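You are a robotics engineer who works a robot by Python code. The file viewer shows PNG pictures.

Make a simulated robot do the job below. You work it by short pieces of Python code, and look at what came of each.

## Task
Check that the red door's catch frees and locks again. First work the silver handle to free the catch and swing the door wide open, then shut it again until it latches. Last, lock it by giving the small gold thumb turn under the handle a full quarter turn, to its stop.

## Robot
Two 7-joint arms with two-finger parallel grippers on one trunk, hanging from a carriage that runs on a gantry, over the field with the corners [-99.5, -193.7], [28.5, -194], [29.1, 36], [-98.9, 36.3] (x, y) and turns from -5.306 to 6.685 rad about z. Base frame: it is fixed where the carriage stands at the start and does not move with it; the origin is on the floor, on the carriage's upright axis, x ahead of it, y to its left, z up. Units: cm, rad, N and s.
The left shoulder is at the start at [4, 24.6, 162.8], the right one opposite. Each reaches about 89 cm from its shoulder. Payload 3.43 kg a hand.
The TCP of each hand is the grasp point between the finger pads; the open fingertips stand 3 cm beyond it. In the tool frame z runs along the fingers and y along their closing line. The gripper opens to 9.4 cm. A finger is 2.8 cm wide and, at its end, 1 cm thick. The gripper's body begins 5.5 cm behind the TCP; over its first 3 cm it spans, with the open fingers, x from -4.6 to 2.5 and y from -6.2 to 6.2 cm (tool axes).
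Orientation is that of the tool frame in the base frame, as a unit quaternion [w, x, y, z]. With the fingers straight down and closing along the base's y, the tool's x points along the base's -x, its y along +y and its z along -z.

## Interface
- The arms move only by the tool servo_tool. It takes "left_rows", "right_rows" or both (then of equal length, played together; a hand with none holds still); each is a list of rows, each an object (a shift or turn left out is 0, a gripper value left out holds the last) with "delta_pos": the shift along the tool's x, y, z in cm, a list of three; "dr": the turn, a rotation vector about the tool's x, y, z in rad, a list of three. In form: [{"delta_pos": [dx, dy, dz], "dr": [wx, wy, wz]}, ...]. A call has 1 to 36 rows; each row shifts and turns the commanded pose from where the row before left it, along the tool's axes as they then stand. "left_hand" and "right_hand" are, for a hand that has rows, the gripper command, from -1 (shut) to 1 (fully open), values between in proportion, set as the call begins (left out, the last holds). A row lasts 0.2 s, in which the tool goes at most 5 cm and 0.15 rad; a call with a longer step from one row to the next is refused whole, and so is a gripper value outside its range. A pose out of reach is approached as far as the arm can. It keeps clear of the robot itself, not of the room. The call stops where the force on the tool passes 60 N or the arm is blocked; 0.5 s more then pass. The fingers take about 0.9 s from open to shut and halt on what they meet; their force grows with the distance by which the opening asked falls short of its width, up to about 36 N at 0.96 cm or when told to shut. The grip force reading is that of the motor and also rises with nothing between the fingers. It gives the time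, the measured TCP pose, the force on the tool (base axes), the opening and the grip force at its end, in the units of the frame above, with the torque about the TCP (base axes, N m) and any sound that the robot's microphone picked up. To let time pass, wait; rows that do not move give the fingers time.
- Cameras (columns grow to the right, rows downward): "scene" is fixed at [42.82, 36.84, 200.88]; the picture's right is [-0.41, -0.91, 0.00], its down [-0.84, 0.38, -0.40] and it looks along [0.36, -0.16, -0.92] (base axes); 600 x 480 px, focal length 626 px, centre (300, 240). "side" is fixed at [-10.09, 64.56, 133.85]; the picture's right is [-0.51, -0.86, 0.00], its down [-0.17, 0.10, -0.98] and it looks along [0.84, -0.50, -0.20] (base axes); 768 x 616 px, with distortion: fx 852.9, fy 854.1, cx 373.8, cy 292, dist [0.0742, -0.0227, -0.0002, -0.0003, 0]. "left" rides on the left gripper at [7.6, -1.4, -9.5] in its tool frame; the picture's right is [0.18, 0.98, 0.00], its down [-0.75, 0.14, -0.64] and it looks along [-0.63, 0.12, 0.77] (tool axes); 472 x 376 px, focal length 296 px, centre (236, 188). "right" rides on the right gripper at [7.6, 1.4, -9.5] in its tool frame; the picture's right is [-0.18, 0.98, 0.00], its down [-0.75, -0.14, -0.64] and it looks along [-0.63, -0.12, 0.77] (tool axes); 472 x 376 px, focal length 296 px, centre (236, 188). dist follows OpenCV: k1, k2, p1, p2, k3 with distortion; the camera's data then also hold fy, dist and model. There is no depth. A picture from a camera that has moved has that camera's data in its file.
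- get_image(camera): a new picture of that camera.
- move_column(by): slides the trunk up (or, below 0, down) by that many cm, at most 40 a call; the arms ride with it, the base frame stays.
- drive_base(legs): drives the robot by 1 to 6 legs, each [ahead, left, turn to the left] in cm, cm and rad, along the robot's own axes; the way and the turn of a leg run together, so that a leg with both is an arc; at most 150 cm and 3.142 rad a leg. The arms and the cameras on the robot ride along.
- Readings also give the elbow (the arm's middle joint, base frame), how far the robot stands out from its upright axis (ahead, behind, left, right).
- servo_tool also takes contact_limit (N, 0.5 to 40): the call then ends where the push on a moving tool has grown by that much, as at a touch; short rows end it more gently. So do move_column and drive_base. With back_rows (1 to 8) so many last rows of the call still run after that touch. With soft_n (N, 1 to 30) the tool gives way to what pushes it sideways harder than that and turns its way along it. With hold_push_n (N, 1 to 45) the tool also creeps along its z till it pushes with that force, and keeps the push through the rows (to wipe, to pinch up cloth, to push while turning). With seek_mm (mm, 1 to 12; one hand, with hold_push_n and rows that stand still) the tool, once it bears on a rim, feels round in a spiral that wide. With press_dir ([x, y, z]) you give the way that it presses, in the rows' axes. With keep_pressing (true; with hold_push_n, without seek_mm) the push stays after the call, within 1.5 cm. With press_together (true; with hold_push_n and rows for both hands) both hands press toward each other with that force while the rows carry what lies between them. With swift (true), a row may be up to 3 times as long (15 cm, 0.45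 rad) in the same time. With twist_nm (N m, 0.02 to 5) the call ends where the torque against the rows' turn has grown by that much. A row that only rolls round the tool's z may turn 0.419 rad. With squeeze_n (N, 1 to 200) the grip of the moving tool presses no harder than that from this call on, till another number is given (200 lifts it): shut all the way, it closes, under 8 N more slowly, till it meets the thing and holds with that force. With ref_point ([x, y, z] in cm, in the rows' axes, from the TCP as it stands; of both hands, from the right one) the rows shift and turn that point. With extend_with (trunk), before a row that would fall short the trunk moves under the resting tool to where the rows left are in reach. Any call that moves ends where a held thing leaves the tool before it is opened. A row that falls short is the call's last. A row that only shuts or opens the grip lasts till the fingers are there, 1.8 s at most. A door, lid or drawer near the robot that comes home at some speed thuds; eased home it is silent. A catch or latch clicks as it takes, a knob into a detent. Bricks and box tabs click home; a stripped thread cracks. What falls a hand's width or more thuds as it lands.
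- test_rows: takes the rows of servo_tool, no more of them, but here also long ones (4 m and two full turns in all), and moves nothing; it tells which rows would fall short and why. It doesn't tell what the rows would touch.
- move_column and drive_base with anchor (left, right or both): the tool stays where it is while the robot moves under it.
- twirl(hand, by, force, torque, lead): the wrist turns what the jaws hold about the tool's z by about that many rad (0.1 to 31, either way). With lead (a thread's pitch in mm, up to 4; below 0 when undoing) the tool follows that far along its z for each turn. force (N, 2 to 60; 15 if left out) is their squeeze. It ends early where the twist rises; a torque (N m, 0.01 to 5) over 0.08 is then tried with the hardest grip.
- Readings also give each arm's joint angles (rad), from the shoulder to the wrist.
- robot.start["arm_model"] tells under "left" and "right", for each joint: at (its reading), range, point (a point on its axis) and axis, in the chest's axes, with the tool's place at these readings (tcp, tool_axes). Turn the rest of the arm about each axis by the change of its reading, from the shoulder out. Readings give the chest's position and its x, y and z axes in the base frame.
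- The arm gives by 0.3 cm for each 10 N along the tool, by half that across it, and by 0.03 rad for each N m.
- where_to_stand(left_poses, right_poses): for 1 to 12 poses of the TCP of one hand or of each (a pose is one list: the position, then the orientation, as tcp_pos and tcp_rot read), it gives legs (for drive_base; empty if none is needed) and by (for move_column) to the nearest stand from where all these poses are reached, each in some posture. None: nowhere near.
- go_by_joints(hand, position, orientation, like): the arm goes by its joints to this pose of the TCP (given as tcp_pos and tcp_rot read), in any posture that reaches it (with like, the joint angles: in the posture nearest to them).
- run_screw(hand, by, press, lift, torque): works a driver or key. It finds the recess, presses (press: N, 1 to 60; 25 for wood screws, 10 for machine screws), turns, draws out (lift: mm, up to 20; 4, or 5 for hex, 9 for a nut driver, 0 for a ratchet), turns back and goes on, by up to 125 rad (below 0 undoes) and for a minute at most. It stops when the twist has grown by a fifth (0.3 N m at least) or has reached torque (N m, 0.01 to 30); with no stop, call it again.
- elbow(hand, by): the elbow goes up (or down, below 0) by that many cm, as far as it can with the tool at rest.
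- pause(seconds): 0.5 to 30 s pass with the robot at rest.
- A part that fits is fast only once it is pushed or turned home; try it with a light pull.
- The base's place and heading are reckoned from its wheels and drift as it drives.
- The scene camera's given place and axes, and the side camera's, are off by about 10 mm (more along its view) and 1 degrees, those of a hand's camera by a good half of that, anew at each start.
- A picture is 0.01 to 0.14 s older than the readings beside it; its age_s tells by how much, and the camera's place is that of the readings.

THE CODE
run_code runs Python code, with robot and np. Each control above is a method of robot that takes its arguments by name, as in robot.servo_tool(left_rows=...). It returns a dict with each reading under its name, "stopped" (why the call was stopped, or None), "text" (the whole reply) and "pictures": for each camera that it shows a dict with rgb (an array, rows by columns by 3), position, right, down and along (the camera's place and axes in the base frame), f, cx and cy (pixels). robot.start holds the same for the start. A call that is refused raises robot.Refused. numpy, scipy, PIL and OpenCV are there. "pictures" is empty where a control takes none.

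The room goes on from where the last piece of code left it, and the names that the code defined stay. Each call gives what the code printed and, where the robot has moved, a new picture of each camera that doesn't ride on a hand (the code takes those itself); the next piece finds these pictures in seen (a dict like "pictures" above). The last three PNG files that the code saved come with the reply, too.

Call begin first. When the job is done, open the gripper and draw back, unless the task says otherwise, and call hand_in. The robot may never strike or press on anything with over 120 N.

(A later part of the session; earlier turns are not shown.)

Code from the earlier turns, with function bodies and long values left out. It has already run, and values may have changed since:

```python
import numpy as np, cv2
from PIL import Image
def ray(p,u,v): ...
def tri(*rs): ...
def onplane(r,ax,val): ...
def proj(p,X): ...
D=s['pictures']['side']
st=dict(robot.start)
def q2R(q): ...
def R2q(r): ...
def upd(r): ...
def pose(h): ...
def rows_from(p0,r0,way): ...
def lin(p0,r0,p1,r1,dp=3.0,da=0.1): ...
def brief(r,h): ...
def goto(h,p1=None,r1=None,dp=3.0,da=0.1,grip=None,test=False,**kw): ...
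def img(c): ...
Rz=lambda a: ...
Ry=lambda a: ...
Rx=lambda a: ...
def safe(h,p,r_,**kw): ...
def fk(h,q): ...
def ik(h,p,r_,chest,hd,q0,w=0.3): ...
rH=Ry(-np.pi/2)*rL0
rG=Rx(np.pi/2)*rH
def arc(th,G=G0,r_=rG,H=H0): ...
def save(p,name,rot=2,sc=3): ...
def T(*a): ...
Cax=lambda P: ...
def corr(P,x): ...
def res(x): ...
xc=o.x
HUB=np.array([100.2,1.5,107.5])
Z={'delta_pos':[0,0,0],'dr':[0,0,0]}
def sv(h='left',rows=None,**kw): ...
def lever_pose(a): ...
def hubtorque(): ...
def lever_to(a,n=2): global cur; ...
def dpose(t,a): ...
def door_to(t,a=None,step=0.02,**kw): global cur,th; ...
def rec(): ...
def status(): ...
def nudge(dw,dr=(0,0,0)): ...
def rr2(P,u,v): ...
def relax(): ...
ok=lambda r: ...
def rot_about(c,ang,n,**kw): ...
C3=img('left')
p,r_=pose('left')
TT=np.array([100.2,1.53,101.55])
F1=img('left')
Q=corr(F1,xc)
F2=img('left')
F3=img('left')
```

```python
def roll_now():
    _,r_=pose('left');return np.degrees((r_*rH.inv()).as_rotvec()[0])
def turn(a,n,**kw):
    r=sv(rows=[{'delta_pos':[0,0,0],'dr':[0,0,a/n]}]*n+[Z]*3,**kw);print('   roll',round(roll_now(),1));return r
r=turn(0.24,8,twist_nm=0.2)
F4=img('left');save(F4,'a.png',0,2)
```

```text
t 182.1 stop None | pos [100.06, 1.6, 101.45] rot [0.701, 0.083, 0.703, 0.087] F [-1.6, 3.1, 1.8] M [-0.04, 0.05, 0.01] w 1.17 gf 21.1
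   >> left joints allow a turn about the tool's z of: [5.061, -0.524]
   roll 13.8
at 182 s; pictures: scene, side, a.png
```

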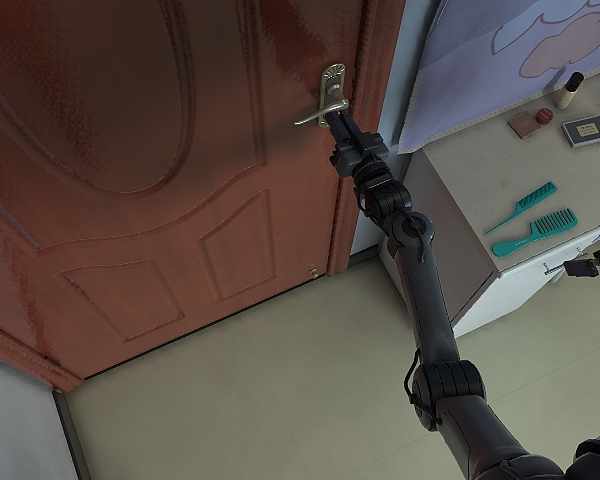

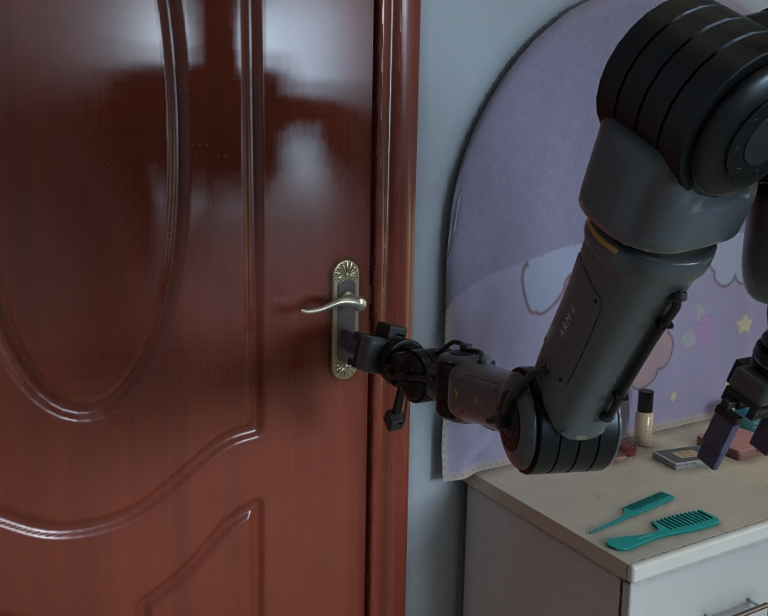

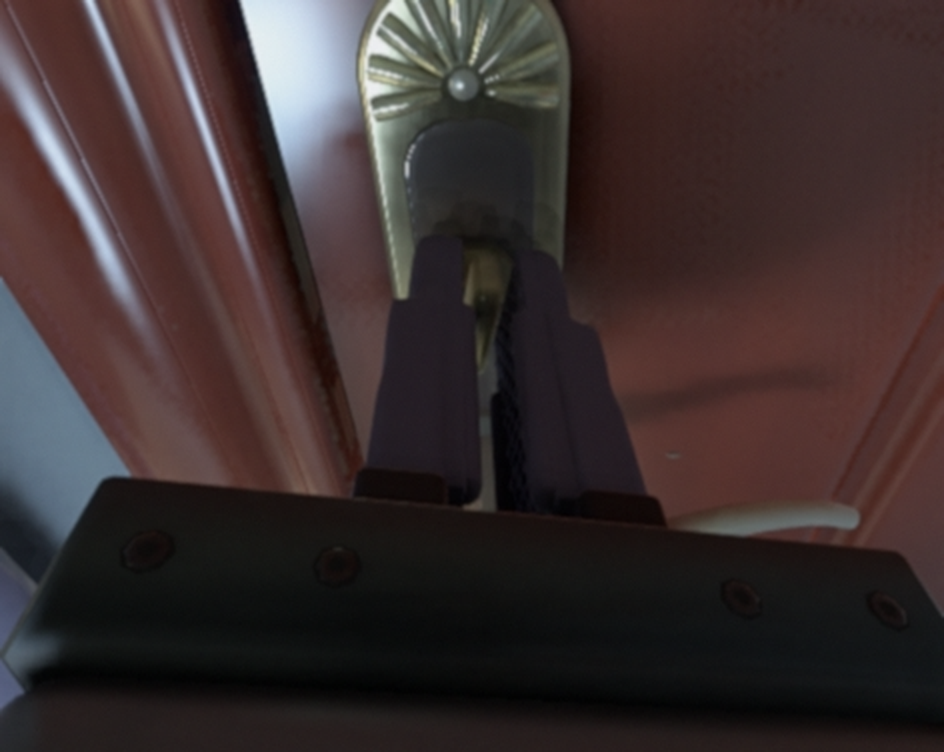

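```python
r=turn(0.56,10,twist_nm=0.2)
if not r['stopped']: r=turn(0.6,12,twist_nm=0.2)
F4=img('left');save(F4,'a.png',0,2)
if not r['stopped']:
    for i in range(10):
        r=turn(0.04,2,twist_nm=0.2)
        if r['stopped'] or abs(st['left_moment'][0])>0.2:break
F5=img('left');save(F5,'b.png',0,2)
```

```text
t 184.8 stop None | pos [100.14, 1.68, 101.56] rot [0.65, 0.274, 0.653, 0.278] F [-0.8, 4.4, 0.2] M [0.01, 0.01, 0.14] w 1.17 gf 21.2
   >> left joints allow a turn about the tool's z of: [4.538, -1.047]
   roll 45.9
t 187.9 stop None | pos [100.08, 1.75, 101.59] rot [0.541, 0.453, 0.542, 0.457] F [-1.5, 3.5, 2.8] M [-0.07, -0.1, 0.09] w 1.17 gf 21.1
   >> left joints allow a turn about the tool's z of: [3.84, -1.571]
   roll 80.1
t 189.0 stop None | pos [100.08, 1.74, 101.6] rot [0.531, 0.463, 0.535, 0.467] F [-1.1, 4.2, 2.9] M [-0.01, 0.0, 0.07] w 1.17 gf 20.9
   >> left joints allow a turn about the tool's z of: [3.84, -1.571]
   roll 82.2
t 190.1 stop None | pos [100.08, 1.74, 101.6] rot [0.521, 0.473, 0.523, 0.48] F [-1.1, 4.5, 3.4] M [0.02, 0.04, 0.09] w 1.17 gf 20.9
   >> left joints allow a turn about the tool's z of: [3.84, -1.745]
   roll 84.8
t 191.2 stop None | pos [100.08, 1.74, 101.6] rot [0.512, 0.484, 0.514, 0.49] F [-1.9, 4.7, 3.6] M [-0.03, -0.06, 0.1] w 1.17 gf 21.7
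   >> left joints allow a turn about the tool's z of: [3.665, -1.745]
   roll 87.0
t 192.3 stop None | pos [100.08, 1.73, 101.62] rot [0.501, 0.495, 0.504, 0.5] F [-1.8, 2.8, 1.0] M [-0.02, -0.09, 0.08] w 1.15 gf 21.1
   >> left joints allow a turn about the tool's z of: [3.665, -1.745]
   roll 89.4
t 193.4 stop None | pos [100.09, 1.73, 101.62] rot [0.49, 0.505, 0.494, 0.511] F [-1.4, 3.1, 2.1] M [-0.01, -0.02, 0.11] w 1.15 gf 21.5
   >> left joints allow a turn about the tool's z of: [3.665, -1.745]
   >> heard: click
   roll 91.8
t 194.5 stop None | pos [100.09, 1.73, 101.61] rot [0.482, 0.513, 0.483, 0.52] F [-2.6, 4.5, 3.9] M [-0.02, -0.06, 0.12] w 1.16 gf 21.2
   >> left joints allow a turn about the tool's z of: [3.665, -1.92]
   roll 93.9
t 195.6 stop None | pos [100.09, 1.71, 101.63] rot [0.47, 0.524, 0.473, 0.53] F [-2.4, 4.1, 3.7] M [-0.06, -0.09, 0.05] w 1.16 gf 21.1
   >> left joints allow a turn about the tool's z of: [3.491, -1.92]
   roll 96.4
t 196.7 stop None | pos [100.05, 1.42, 101.67] rot [0.459, 0.533, 0.465, 0.538] F [-1.9, 4.0, 2.7] M [-0.04, -0.08, 0.15] w 1.16 gf 21.7
   >> left joints allow a turn about the tool's z of: [3.491, -1.92]
   roll 98.4
t 197.8 stop None | pos [100.05, 1.4, 101.67] rot [0.448, 0.542, 0.454, 0.548] F [-1.4, 3.5, 1.4] M [-0.15, -0.1, 0.09] w 1.16 gf 21.1
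   >> left joints allow a turn about the tool's z of: [3.491, -1.92]
   roll 100.8
t 198.7 stop stopped in row 3 (left hand): the torque grew by the amount asked; the commanded pose is now the measured one | pos [100.02, 1.38, 101.67] rot [0.447, 0.542, 0.453, 0.548] F [0.0, 0.6, 0.6] M [-0.07, 0.0, 0.07] w 1.16 gf 21.6
   >> left joints allow a turn about the tool's z of: [3.491, -1.92]
   >> stopped in row 3 (left hand): the torque grew by the amount asked; the commanded pose is now the measured one
   roll 100.9
at 199 s; pictures: scene, side, a.png, b.png
```

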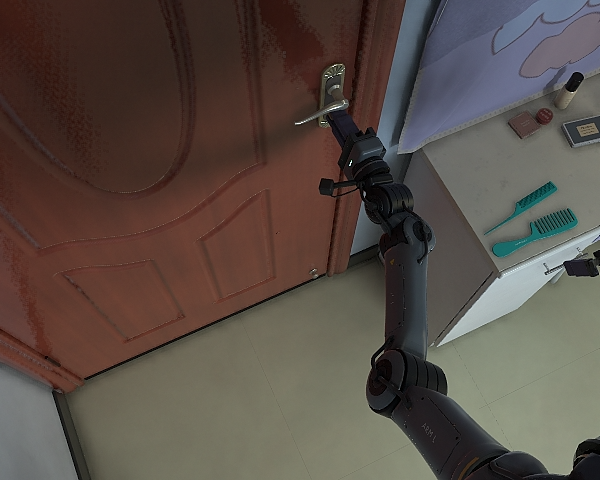

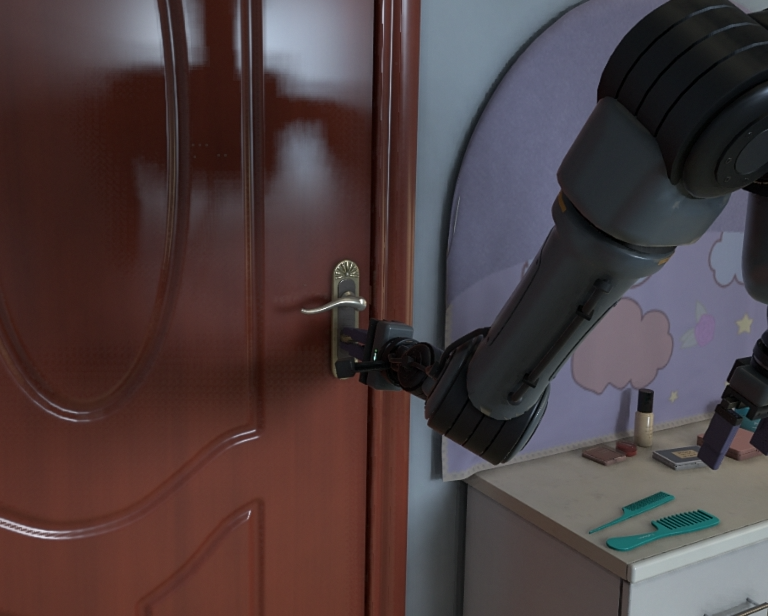

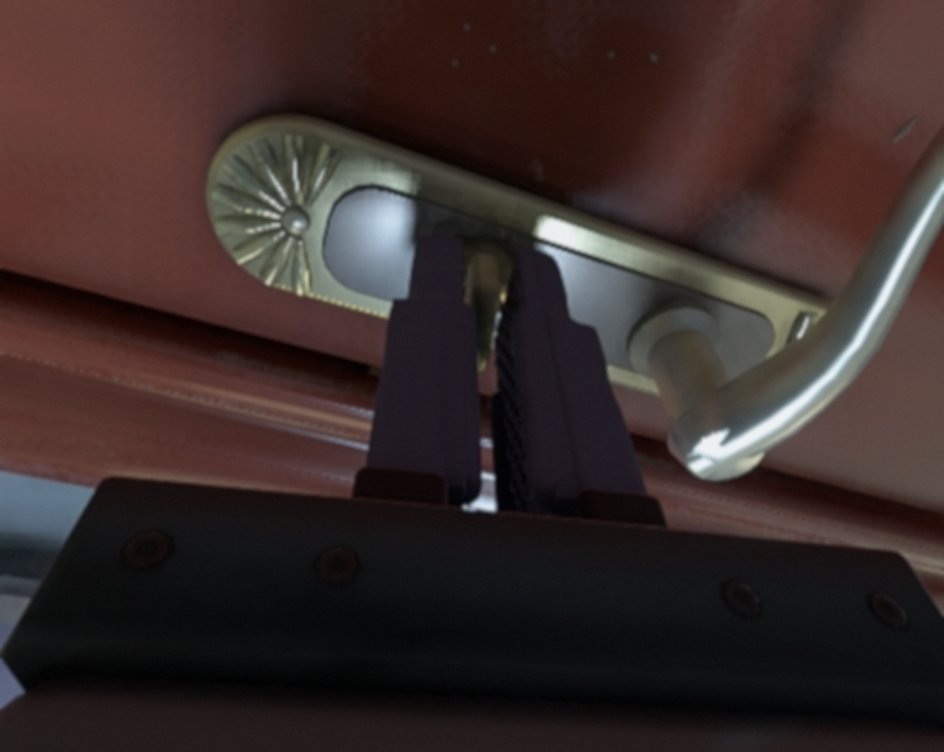

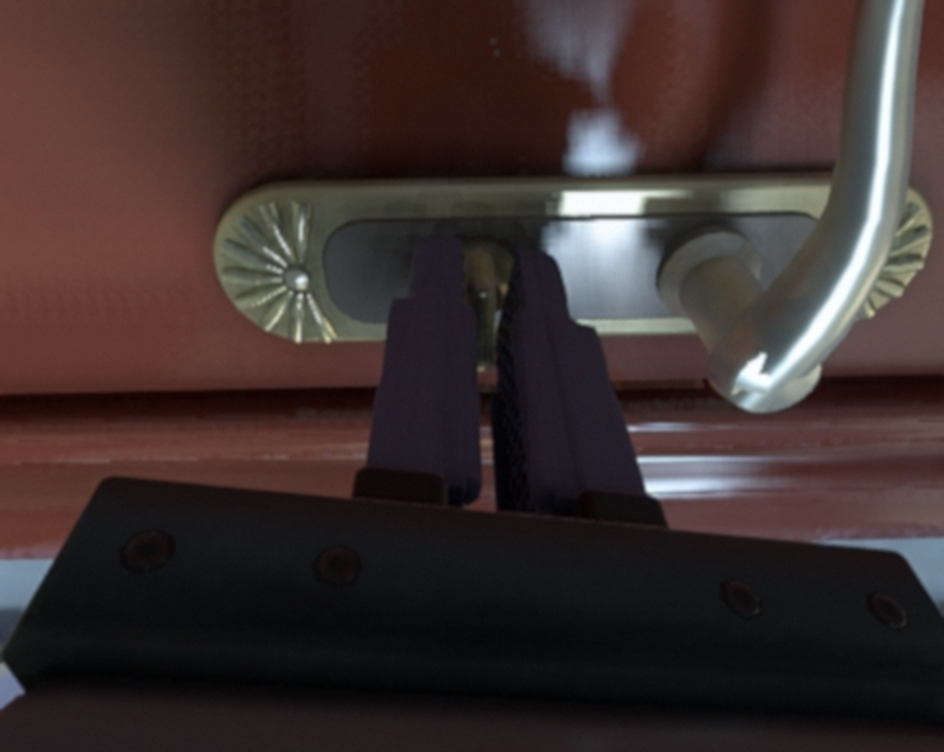

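```python
r=sv(rows=[Z]*5,left_hand=-0.35,squeeze_n=200)
p,r_=pose('left')
r=goto('left',p-[7,0,0],r_,dp=1.0)
r=safe('left',[93.2,1.53,101.55],rG)
r=sv(rows=[Z]*4,left_hand=1)
K1=img('left');save(K1,'a.png',0,3)
r=safe('left',[92,1.53,104.5],rH,da=0.12)
K2=img('left');save(K2,'b.png',0,3)
```

```text
t 200.3 stop None | pos [100.17, 1.53, 101.67] rot [0.447, 0.542, 0.453, 0.548] F [1.5, -0.8, -0.3] M [0.0, 0.01, -0.02] w 3.05 gf 0.1
   >> left joints allow a turn about the tool's z of: [3.491, -1.92]
t 202.2 stop None | pos [93.08, 1.61, 101.6] rot [0.447, 0.543, 0.453, 0.548] F [-0.9, -0.6, 0.9] M [0.0, -0.02, 0.0] w 3.05 gf 0.1
   >> left joints allow a turn about the tool's z of: [2.967, -2.094]
every row is in reach
t 203.0 stop None | pos [93.34, 1.45, 101.54] rot [0.499, 0.499, 0.5, 0.502] F [0.0, -0.6, -0.1] M [0.02, 0.02, 0.0] w 3.05 gf 0.0
   >> left joints allow a turn about the tool's z of: [3.142, -1.92]
t 204.6 stop None | pos [93.32, 1.44, 101.6] rot [0.499, 0.499, 0.5, 0.502] F [0.1, -0.2, 0.2] M [-0.04, 0.0, -0.01] w 9.36 gf 0.1
   >> left joints allow a turn about the tool's z of: [3.142, -1.92]
every row is in reach
t 207.9 stop None | pos [92.11, 1.61, 104.41] rot [0.707, 0.002, 0.707, -0.003] F [0.3, -0.9, 0.3] M [0.01, 0.04, 0.01] w 9.36 gf 0.1
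   >> left joints allow a turn about the tool's z of: [4.712, -0.349]
at 208 s; pictures: scene, side, a.png, b.png
```

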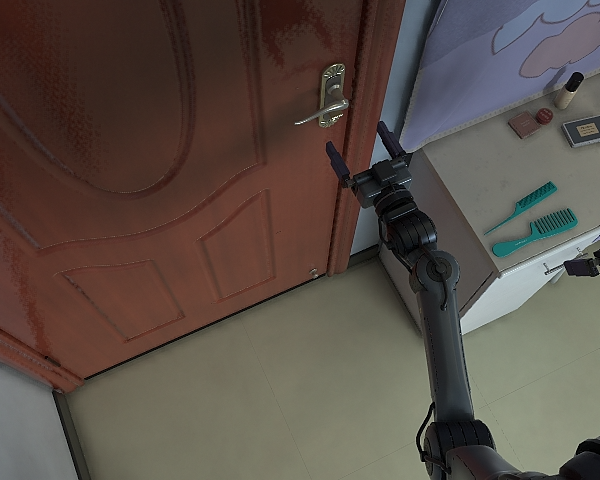

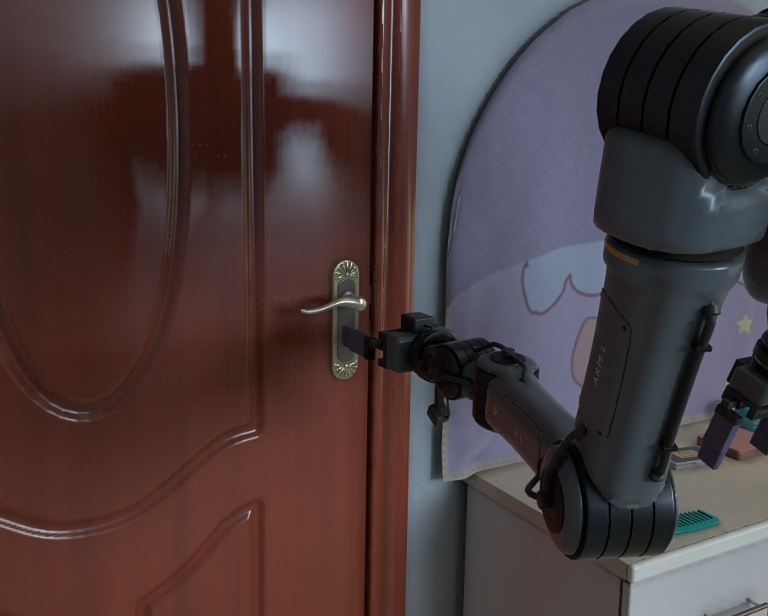

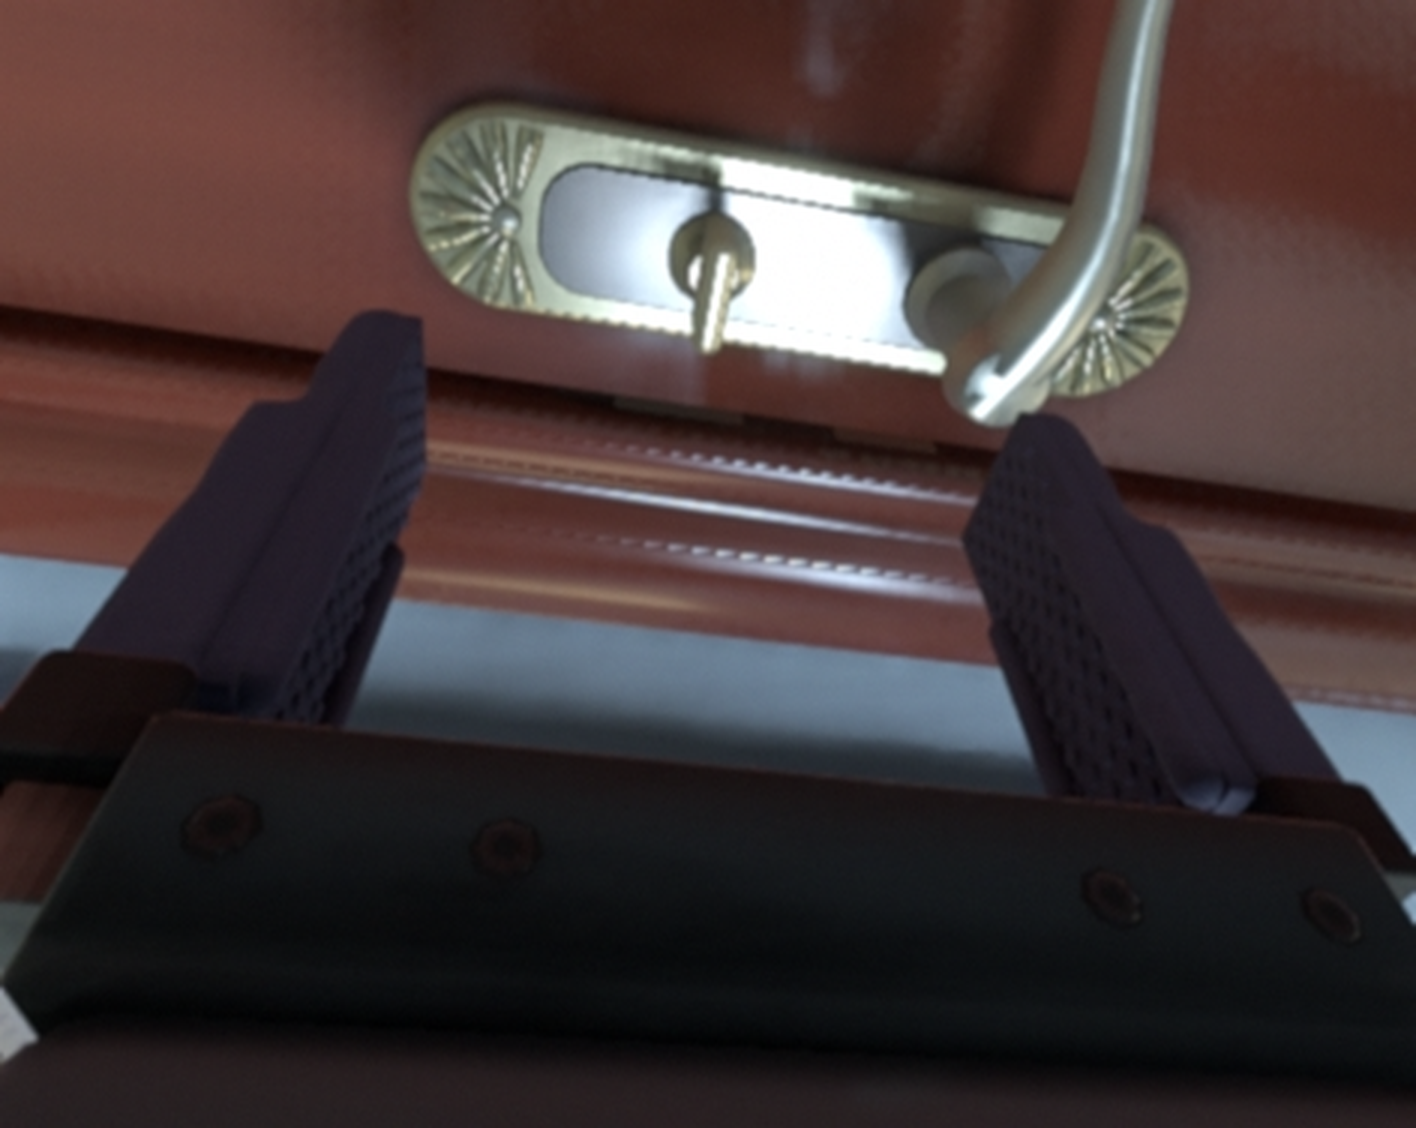

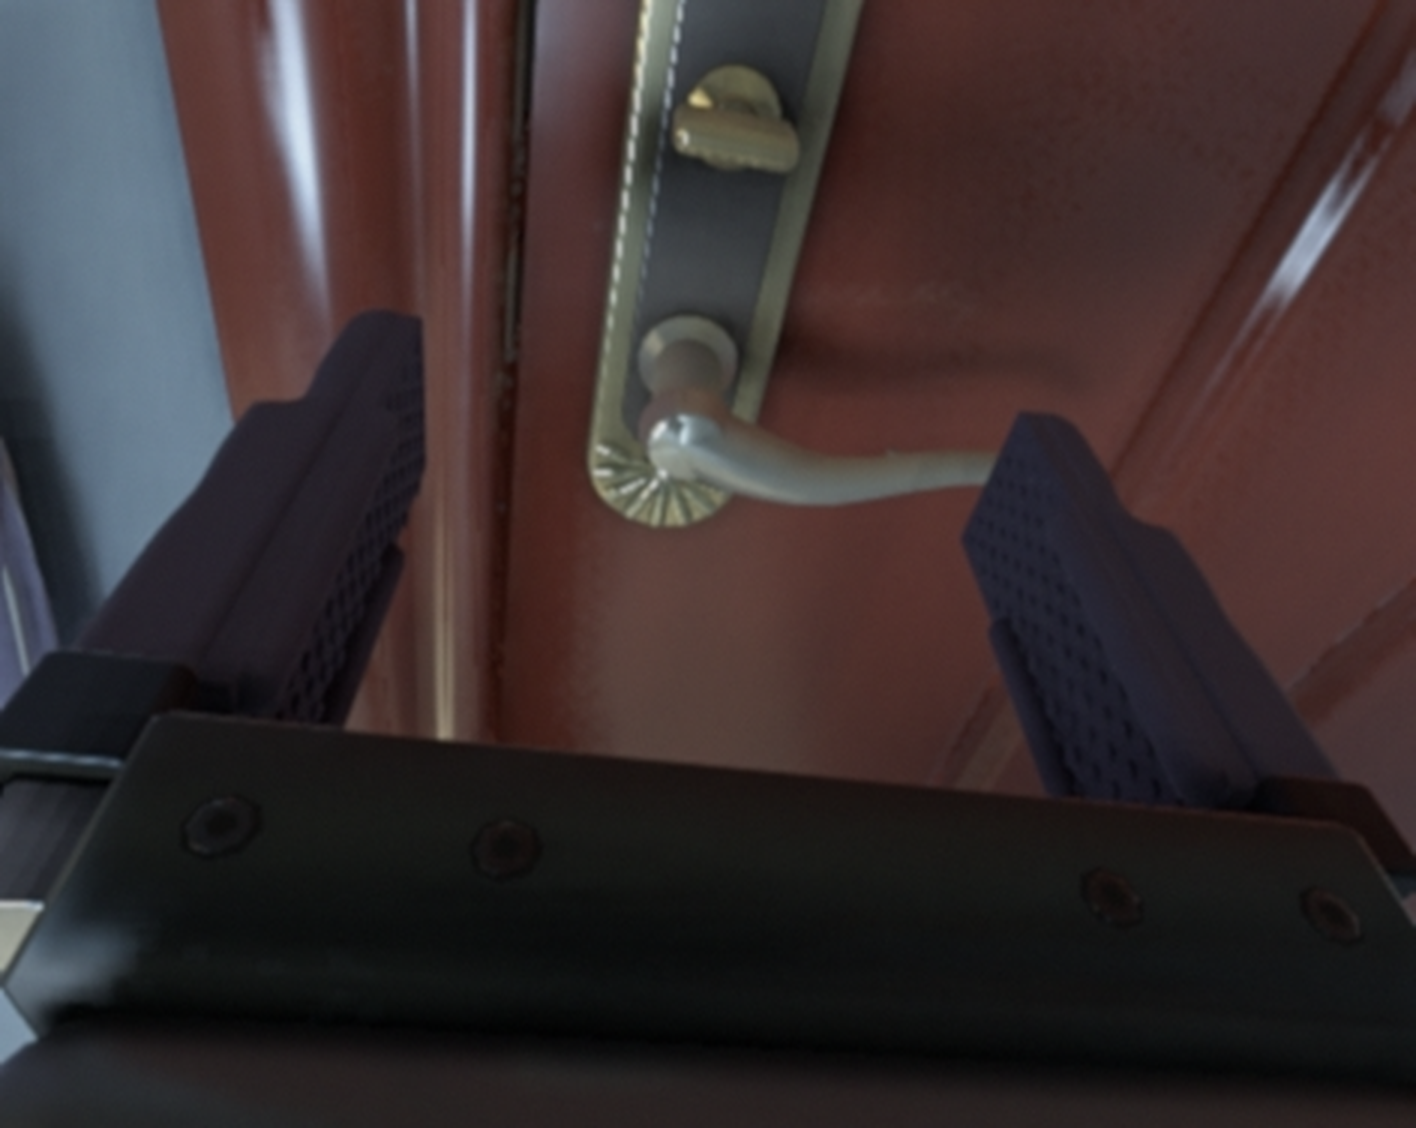

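```python
def ang(P,a,b):
    Q=corr(P,xc);A=onplane(ray(Q,a[0]/3,a[1]/3),0,101.7);B=onplane(ray(Q,b[0]/3,b[1]/3),0,101.7);d=B-A
    return round(float(np.degrees(np.arctan2(-d[1],d[2]))),1)
print('before',ang(F1,(711,252),(699,349)),'after',ang(K1,(722,255),(709,350)),ang(K2,(792,163),(680,143)))
r=safe('left',[76,9,106],rH)
r=upd(robot.drive_base(legs=[[-20,0,0]]));brief(r,'left')
r=upd(robot.pause(seconds=1.5))
D2=img('side');S2=img('scene')
Image.fromarray(np.hstack([D['rgb'][240:400,280:420],D2['rgb'][240:400,280:420]])).resize((1400,800),Image.LANCZOS).save('a.png')
```

```text
before -3.4 after 87.1 89.3
every row is in reach
t 209.5 stop None | pos [75.88, 8.98, 106.13] rot [0.706, -0.001, 0.708, 0.001] F [0.1, 0.0, -0.6] M [0.01, 0.03, -0.01] w 9.36 gf 0.1
   >> left joints allow a turn about the tool's z of: [3.142, -1.92]
t 211.4 stop None | pos [55.85, 8.93, 106.18] rot [0.705, -0.003, 0.709, 0.002] F [-0.2, 0.8, -0.1] M [-0.01, -0.03, 0.0] w 9.36 gf 0.1
at 213 s; pictures: scene, side, a.png
```

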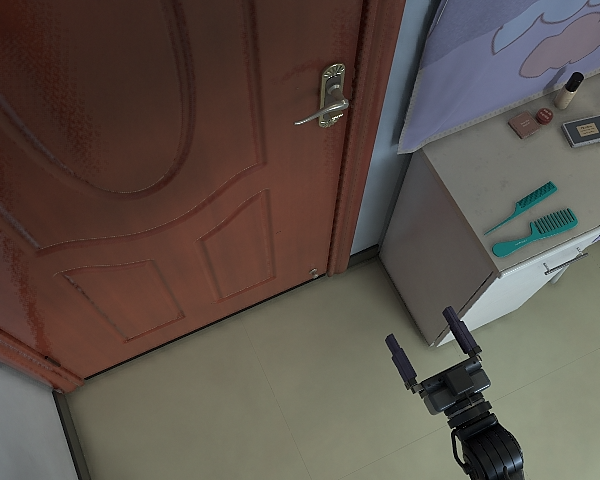

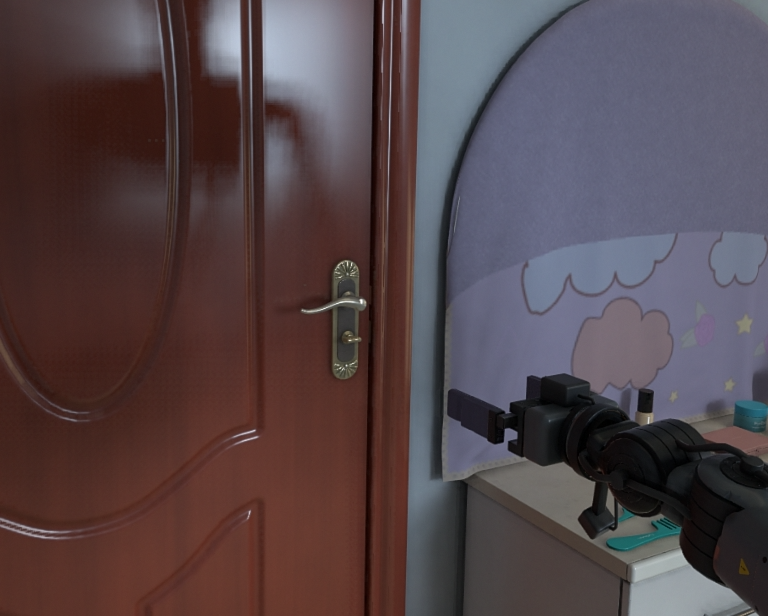

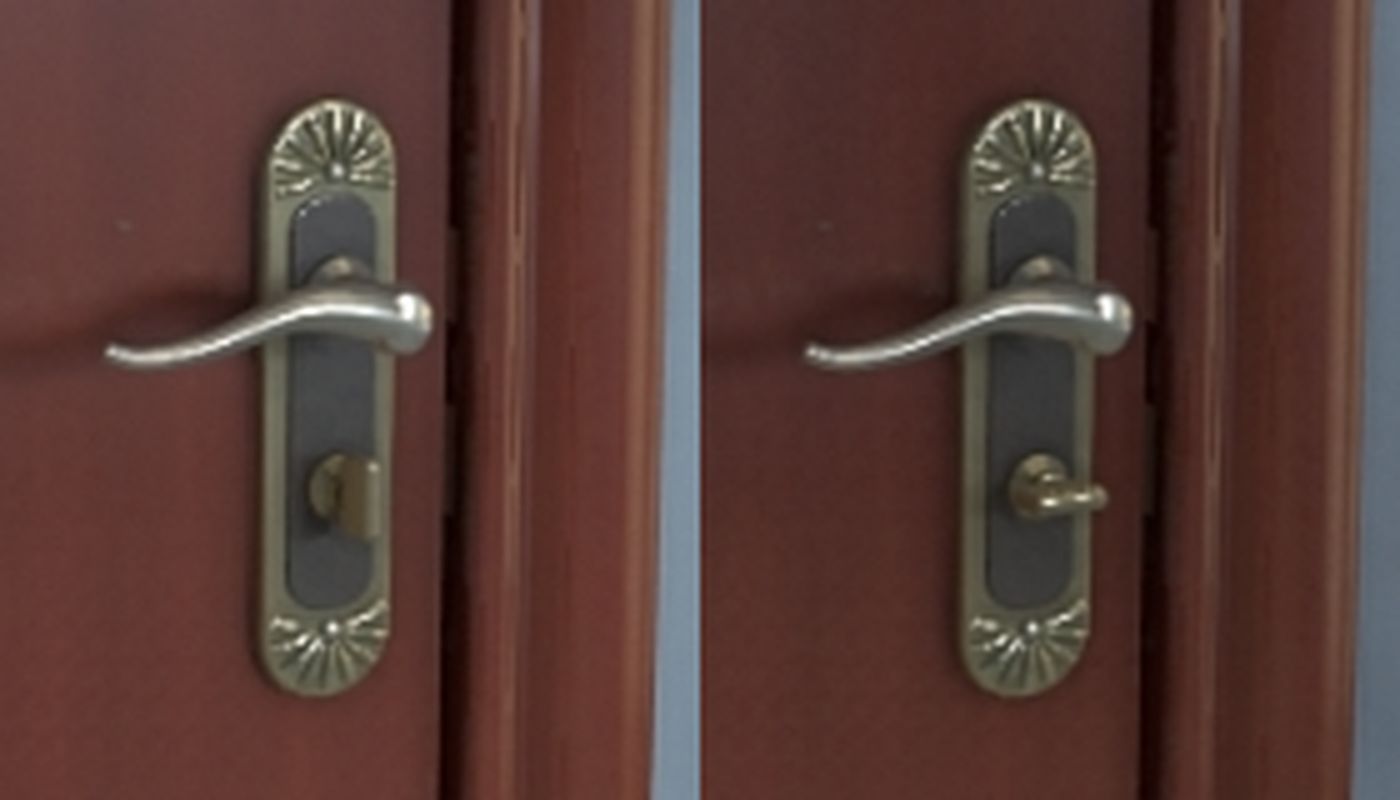

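Request:
hand_in()

```text
Handed in.
```

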